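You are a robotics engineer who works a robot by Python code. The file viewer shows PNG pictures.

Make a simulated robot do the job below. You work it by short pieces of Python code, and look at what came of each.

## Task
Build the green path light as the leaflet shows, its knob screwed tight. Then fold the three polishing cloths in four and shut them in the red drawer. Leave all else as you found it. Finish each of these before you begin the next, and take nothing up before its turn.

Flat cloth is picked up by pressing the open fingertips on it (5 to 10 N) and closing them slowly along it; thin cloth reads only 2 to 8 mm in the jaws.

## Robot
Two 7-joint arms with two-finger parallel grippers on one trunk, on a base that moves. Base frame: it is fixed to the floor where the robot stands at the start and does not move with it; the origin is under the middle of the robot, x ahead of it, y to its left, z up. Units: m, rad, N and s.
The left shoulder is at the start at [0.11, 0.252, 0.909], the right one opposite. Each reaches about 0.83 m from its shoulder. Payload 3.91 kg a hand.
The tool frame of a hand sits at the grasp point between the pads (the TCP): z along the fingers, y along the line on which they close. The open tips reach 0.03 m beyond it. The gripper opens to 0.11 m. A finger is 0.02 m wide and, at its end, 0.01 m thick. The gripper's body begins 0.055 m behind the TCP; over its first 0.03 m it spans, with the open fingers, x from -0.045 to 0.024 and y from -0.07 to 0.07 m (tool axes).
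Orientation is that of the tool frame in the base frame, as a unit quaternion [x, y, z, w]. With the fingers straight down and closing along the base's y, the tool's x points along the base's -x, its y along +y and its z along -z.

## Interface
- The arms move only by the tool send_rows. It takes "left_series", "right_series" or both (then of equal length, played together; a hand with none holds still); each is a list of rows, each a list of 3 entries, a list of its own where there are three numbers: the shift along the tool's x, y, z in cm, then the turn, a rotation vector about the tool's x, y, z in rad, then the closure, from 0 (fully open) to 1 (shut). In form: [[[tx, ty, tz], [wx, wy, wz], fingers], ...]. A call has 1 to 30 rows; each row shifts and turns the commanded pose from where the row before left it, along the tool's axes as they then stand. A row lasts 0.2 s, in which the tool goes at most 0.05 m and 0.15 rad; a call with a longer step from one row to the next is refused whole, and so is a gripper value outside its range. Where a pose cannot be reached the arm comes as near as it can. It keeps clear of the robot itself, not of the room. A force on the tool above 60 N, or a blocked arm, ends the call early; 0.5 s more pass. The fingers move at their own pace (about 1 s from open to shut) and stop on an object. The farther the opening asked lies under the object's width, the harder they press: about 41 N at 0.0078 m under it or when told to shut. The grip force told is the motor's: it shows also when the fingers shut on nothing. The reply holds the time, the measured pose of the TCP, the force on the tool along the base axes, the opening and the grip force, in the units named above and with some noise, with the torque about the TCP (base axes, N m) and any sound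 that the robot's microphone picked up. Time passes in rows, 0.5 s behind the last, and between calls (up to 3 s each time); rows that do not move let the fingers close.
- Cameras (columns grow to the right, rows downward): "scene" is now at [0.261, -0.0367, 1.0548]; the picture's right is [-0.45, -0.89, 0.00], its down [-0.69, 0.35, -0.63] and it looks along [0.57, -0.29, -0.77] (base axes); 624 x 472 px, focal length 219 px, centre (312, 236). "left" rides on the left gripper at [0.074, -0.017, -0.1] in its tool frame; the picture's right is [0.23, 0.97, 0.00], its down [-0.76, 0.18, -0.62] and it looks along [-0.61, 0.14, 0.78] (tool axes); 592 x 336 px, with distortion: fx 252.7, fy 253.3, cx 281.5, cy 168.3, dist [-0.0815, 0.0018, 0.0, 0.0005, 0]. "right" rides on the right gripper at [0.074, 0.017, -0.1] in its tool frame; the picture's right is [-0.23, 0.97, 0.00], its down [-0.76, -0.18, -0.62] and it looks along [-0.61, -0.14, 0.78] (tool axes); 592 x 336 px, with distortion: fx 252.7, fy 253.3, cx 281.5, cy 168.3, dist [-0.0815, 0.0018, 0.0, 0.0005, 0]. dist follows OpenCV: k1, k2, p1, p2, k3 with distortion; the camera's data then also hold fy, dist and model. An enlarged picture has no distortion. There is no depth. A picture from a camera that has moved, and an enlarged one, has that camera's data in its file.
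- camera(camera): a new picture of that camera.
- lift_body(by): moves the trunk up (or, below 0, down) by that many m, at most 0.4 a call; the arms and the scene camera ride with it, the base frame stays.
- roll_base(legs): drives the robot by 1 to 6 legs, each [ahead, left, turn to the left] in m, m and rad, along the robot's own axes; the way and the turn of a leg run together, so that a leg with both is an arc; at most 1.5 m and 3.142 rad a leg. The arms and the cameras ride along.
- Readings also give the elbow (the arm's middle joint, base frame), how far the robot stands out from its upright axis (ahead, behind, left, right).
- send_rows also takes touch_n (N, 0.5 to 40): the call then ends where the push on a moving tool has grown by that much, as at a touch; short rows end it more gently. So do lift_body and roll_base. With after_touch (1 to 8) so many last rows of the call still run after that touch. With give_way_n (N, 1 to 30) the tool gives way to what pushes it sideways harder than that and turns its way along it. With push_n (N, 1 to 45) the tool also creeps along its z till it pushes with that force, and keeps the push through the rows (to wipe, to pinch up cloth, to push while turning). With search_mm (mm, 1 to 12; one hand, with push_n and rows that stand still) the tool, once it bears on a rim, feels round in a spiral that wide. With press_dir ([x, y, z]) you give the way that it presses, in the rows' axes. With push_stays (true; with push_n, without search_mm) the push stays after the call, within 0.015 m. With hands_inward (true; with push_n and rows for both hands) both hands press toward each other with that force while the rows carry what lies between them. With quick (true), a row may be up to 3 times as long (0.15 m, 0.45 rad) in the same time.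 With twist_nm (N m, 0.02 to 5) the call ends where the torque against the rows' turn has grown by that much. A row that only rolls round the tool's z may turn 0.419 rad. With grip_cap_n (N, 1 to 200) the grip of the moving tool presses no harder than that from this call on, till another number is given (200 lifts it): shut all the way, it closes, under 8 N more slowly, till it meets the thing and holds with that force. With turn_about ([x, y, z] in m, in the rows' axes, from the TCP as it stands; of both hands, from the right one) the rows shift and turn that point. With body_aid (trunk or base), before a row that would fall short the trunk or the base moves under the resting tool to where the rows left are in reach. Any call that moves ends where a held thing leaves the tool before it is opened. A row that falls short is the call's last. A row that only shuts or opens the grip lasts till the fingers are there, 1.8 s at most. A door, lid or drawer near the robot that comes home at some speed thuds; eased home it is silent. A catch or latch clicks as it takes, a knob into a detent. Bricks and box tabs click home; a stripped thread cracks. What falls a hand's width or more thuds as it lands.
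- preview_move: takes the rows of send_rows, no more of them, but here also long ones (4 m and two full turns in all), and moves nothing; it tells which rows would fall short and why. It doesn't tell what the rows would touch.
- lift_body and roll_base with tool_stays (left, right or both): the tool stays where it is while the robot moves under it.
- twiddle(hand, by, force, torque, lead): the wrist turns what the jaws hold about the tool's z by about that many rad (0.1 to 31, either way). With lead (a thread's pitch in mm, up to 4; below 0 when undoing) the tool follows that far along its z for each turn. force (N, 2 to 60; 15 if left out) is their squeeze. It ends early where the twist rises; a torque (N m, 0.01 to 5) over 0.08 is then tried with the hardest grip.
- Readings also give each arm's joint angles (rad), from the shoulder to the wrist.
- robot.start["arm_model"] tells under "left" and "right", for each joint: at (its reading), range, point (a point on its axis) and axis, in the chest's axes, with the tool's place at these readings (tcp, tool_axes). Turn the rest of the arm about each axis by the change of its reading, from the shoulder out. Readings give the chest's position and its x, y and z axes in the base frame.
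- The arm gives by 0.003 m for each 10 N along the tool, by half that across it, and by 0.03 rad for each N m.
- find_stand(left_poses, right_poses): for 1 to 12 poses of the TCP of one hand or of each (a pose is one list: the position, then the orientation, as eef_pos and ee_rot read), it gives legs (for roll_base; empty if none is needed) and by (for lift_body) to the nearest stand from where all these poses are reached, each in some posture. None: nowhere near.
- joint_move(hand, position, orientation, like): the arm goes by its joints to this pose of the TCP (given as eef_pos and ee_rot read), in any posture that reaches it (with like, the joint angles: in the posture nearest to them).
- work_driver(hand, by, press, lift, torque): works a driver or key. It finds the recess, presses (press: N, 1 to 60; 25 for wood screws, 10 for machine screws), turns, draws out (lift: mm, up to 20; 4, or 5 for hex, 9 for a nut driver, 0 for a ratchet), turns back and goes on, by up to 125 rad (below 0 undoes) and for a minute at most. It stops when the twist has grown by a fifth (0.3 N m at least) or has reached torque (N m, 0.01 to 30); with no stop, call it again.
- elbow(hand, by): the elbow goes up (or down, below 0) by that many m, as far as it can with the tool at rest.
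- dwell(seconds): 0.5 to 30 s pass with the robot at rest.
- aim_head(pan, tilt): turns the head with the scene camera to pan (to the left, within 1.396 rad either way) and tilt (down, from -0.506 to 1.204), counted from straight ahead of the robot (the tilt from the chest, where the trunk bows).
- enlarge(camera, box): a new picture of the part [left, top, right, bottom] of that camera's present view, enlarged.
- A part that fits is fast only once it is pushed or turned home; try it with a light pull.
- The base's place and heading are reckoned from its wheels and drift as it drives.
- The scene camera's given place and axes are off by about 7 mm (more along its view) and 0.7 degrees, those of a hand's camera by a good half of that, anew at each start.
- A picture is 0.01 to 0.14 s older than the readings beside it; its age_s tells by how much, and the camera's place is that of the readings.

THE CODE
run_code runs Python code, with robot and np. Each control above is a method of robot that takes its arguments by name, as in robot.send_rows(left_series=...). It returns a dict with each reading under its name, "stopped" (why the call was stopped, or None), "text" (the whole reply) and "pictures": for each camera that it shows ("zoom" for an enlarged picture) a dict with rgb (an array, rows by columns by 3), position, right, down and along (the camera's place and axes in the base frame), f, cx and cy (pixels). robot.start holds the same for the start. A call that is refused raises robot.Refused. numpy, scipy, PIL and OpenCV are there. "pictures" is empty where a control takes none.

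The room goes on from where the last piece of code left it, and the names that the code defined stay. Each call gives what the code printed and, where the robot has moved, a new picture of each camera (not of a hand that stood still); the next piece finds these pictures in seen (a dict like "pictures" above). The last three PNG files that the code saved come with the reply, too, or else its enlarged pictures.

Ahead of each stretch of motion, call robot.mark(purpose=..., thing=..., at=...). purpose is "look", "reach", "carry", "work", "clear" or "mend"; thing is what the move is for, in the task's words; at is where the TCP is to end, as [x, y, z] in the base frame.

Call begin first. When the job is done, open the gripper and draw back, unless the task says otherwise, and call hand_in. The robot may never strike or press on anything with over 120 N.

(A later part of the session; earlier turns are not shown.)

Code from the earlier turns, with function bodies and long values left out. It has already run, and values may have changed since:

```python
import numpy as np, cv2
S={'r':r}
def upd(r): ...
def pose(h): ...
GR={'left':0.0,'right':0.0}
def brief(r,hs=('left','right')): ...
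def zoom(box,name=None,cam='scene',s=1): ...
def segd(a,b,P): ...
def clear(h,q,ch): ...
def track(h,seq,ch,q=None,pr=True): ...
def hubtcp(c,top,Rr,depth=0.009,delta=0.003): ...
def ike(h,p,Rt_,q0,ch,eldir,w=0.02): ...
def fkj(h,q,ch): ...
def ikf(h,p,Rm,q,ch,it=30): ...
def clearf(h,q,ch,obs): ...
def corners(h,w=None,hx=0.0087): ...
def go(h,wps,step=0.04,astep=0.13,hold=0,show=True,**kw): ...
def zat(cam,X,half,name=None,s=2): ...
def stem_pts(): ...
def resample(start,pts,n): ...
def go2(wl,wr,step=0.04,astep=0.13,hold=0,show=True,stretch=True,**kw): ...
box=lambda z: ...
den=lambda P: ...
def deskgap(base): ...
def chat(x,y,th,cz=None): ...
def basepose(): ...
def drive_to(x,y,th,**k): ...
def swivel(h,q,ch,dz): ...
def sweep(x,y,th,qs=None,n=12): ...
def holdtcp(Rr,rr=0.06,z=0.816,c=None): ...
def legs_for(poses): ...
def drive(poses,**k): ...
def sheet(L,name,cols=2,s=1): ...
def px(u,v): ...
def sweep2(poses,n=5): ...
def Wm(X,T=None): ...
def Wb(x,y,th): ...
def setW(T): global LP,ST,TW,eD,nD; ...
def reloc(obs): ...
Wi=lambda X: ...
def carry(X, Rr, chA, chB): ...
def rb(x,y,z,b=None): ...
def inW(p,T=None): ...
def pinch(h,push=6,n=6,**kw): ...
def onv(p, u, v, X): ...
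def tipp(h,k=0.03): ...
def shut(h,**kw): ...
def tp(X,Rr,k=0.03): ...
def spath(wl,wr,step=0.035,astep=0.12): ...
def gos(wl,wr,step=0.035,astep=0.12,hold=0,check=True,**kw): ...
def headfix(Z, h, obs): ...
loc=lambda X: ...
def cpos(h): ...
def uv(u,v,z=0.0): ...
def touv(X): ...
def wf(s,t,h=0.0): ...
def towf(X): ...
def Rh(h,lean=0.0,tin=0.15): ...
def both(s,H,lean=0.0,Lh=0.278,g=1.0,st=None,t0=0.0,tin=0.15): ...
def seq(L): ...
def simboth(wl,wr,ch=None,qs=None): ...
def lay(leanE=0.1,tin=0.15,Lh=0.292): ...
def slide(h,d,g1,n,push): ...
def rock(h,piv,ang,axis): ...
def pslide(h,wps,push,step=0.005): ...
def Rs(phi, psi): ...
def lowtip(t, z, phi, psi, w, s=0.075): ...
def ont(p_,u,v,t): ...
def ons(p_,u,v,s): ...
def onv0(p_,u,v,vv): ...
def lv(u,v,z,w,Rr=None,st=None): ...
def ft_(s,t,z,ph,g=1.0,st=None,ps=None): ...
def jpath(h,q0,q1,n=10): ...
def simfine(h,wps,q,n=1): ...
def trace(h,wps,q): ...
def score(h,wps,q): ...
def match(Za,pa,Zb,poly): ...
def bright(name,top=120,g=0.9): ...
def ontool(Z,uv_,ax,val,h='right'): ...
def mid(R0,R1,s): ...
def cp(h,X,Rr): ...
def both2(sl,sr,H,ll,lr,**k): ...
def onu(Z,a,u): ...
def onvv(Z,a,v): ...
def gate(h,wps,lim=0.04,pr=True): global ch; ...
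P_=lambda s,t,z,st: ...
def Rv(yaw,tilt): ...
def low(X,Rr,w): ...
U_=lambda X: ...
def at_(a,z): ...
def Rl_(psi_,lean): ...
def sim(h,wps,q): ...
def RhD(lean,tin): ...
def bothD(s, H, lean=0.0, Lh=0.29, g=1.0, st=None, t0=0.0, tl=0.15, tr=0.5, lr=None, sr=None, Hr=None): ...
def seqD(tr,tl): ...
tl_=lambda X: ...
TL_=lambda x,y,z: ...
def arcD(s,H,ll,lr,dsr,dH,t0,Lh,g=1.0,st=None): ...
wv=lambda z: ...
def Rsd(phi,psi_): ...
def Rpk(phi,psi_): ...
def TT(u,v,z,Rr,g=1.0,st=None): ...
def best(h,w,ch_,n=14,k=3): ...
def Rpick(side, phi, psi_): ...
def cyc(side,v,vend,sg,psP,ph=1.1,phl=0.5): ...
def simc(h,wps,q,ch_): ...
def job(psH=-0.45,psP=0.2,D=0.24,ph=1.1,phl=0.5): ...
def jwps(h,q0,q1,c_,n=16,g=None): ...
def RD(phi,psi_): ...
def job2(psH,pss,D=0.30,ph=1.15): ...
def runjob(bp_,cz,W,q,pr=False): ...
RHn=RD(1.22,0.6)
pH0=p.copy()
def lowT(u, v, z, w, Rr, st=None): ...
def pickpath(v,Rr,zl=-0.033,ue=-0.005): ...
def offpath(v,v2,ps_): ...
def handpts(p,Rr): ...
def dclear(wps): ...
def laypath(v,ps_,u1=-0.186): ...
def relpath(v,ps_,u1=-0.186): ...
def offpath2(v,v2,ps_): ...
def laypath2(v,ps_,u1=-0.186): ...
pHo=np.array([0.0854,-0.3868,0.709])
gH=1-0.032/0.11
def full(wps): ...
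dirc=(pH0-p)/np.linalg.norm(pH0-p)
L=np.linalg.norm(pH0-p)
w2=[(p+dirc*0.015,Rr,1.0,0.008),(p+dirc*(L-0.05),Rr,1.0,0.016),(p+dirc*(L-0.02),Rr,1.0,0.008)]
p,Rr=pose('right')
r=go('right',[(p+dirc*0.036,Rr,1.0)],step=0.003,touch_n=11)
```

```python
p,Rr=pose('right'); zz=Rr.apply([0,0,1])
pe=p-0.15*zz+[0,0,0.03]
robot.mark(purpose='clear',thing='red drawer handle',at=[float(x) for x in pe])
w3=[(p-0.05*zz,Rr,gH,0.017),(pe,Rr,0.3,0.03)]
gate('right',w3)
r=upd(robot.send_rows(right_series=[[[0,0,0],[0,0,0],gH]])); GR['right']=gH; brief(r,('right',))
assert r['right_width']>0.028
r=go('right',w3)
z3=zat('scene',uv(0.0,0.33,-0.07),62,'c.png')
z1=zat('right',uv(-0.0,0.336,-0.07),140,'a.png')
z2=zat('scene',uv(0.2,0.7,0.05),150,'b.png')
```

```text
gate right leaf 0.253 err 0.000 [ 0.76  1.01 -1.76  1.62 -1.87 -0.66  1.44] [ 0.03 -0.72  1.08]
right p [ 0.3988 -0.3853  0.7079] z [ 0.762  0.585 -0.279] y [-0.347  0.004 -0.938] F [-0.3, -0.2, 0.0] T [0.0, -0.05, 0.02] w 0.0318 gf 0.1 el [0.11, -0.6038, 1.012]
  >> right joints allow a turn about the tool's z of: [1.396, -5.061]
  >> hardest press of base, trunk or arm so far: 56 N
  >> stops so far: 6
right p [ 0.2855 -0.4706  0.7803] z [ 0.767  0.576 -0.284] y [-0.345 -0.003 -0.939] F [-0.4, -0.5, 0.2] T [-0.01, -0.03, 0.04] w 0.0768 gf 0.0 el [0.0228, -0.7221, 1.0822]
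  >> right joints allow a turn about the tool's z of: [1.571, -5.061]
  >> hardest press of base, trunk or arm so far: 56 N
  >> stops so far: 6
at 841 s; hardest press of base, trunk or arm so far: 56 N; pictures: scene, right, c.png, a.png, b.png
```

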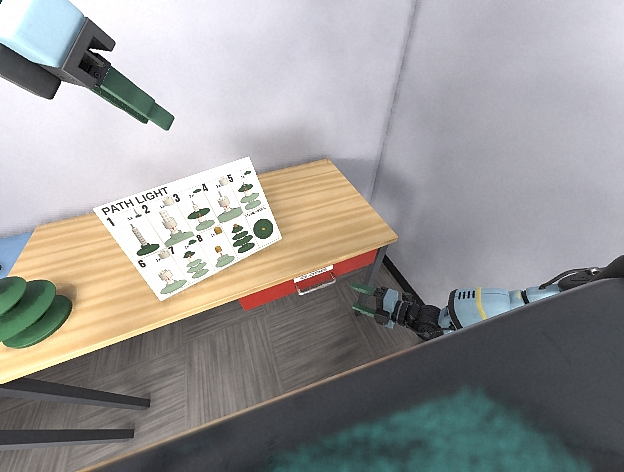

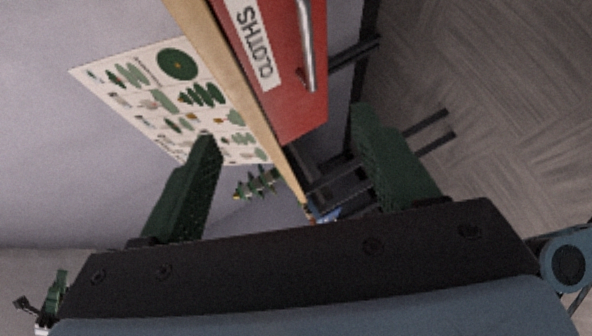

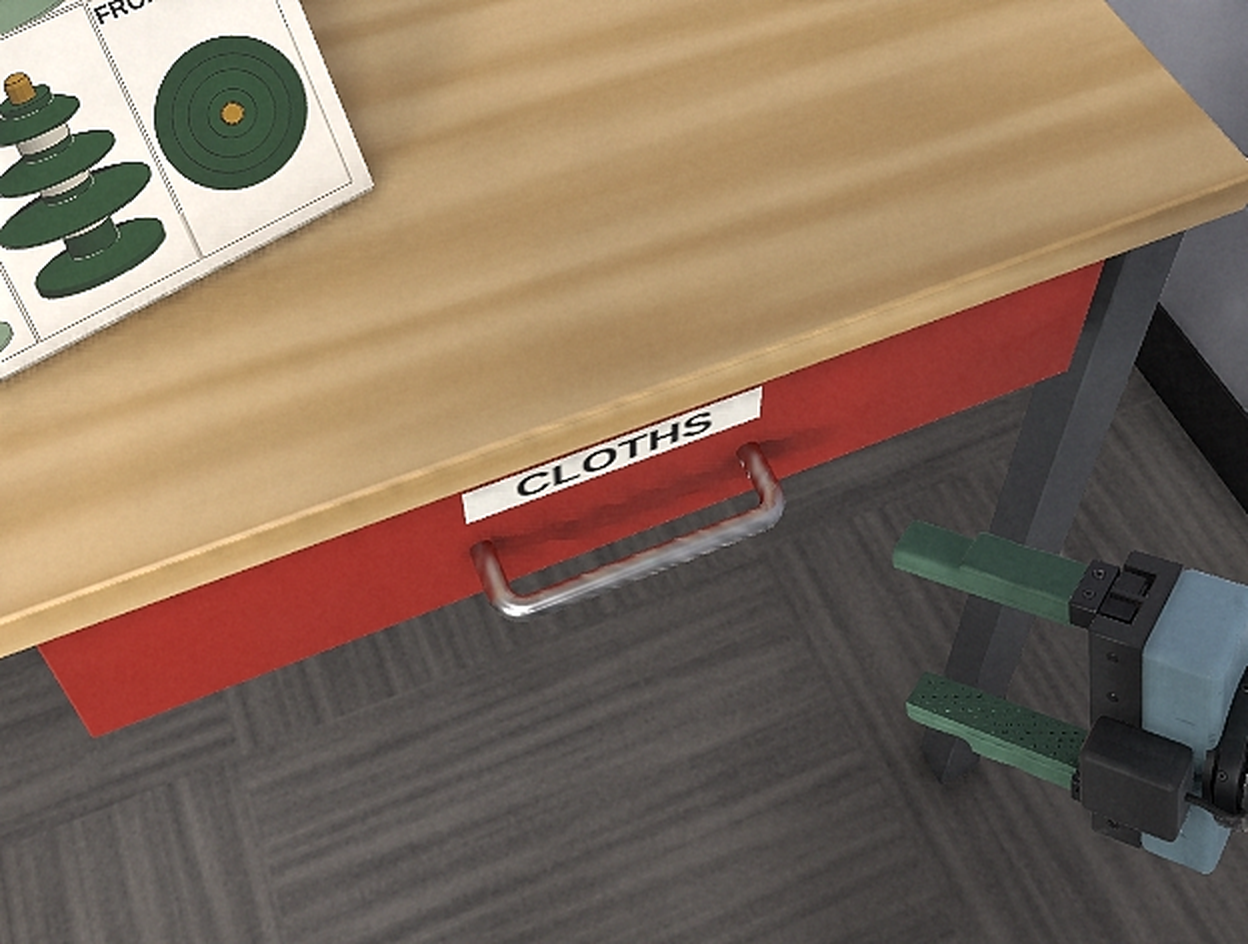

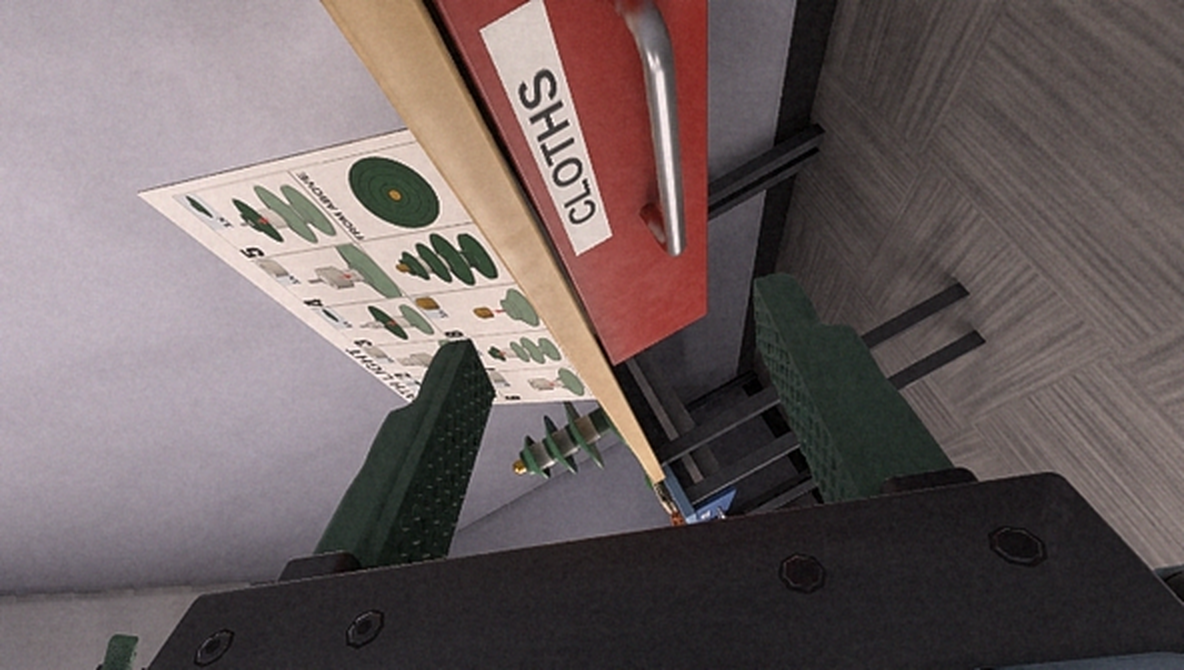

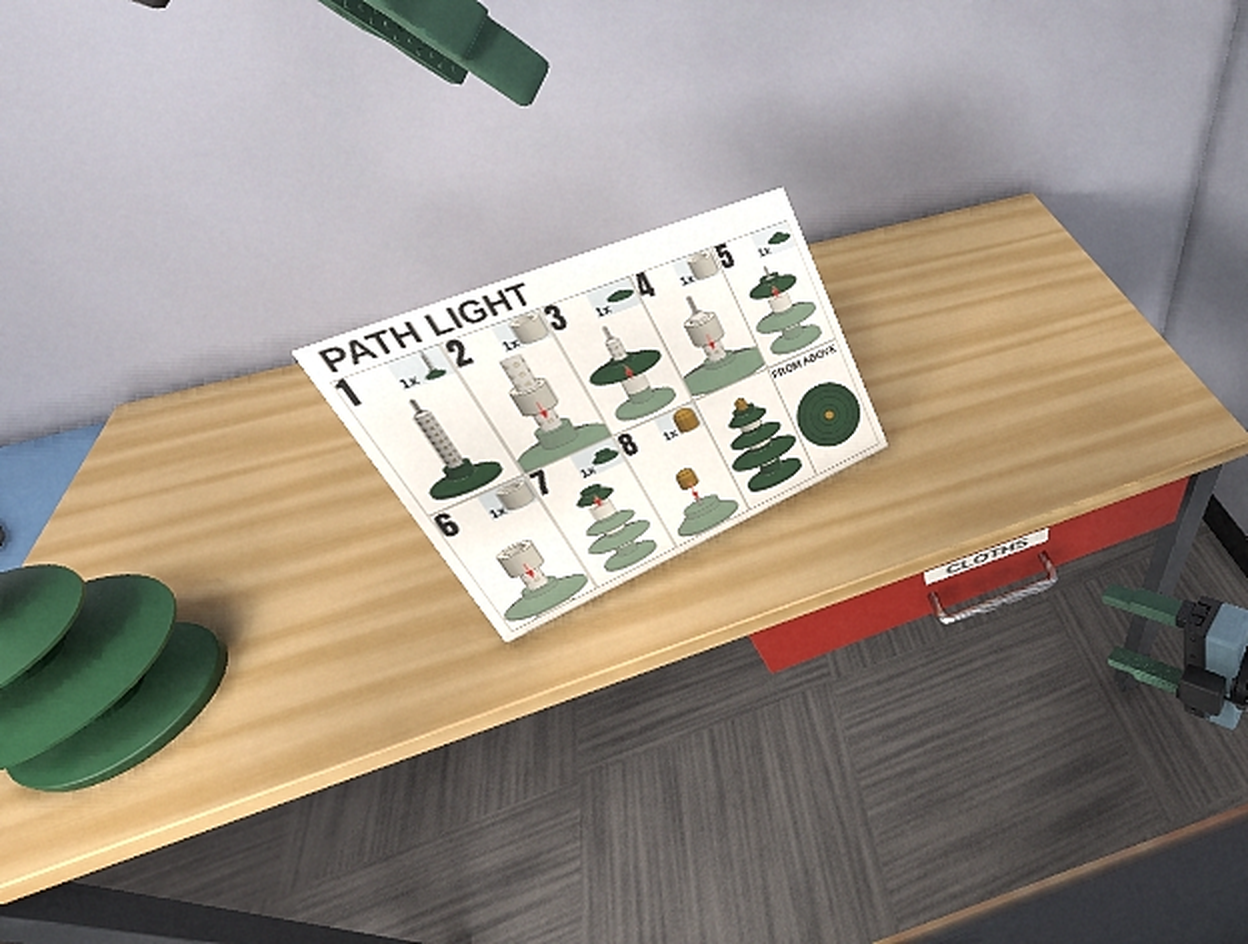

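```python
z=zoom([215,150,303,215],'a.png','right',2)
from PIL import Image
Image.open('a.png').rotate(-65,expand=True,resample=Image.BICUBIC).save('a.png')
print(S['r']['left_width'],S['r']['right_width'],S['r']['left_ft_force'],S['r']['right_ft_force'])
```

```text
0.0345 0.0768 [0.1, 0.5, -0.1] [-0.4, -0.5, 0.2]
at 841 s; hardest press of base, trunk or arm so far: 56 N; pictures: a.png
```

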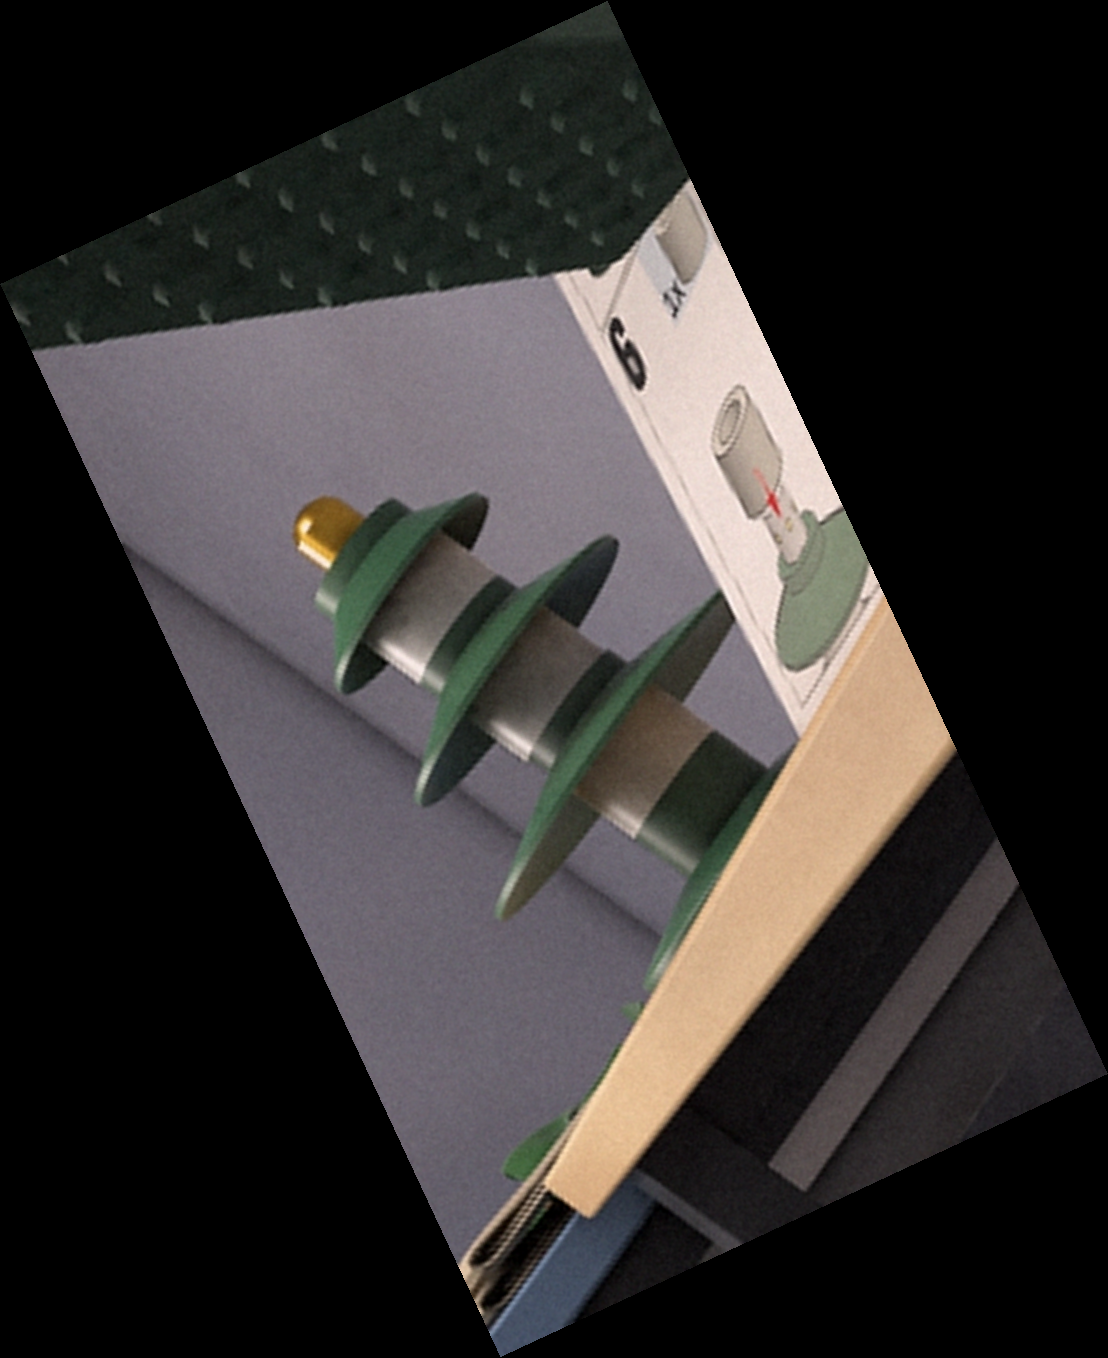

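Request:
hand_in()

```text
Handed in.
```

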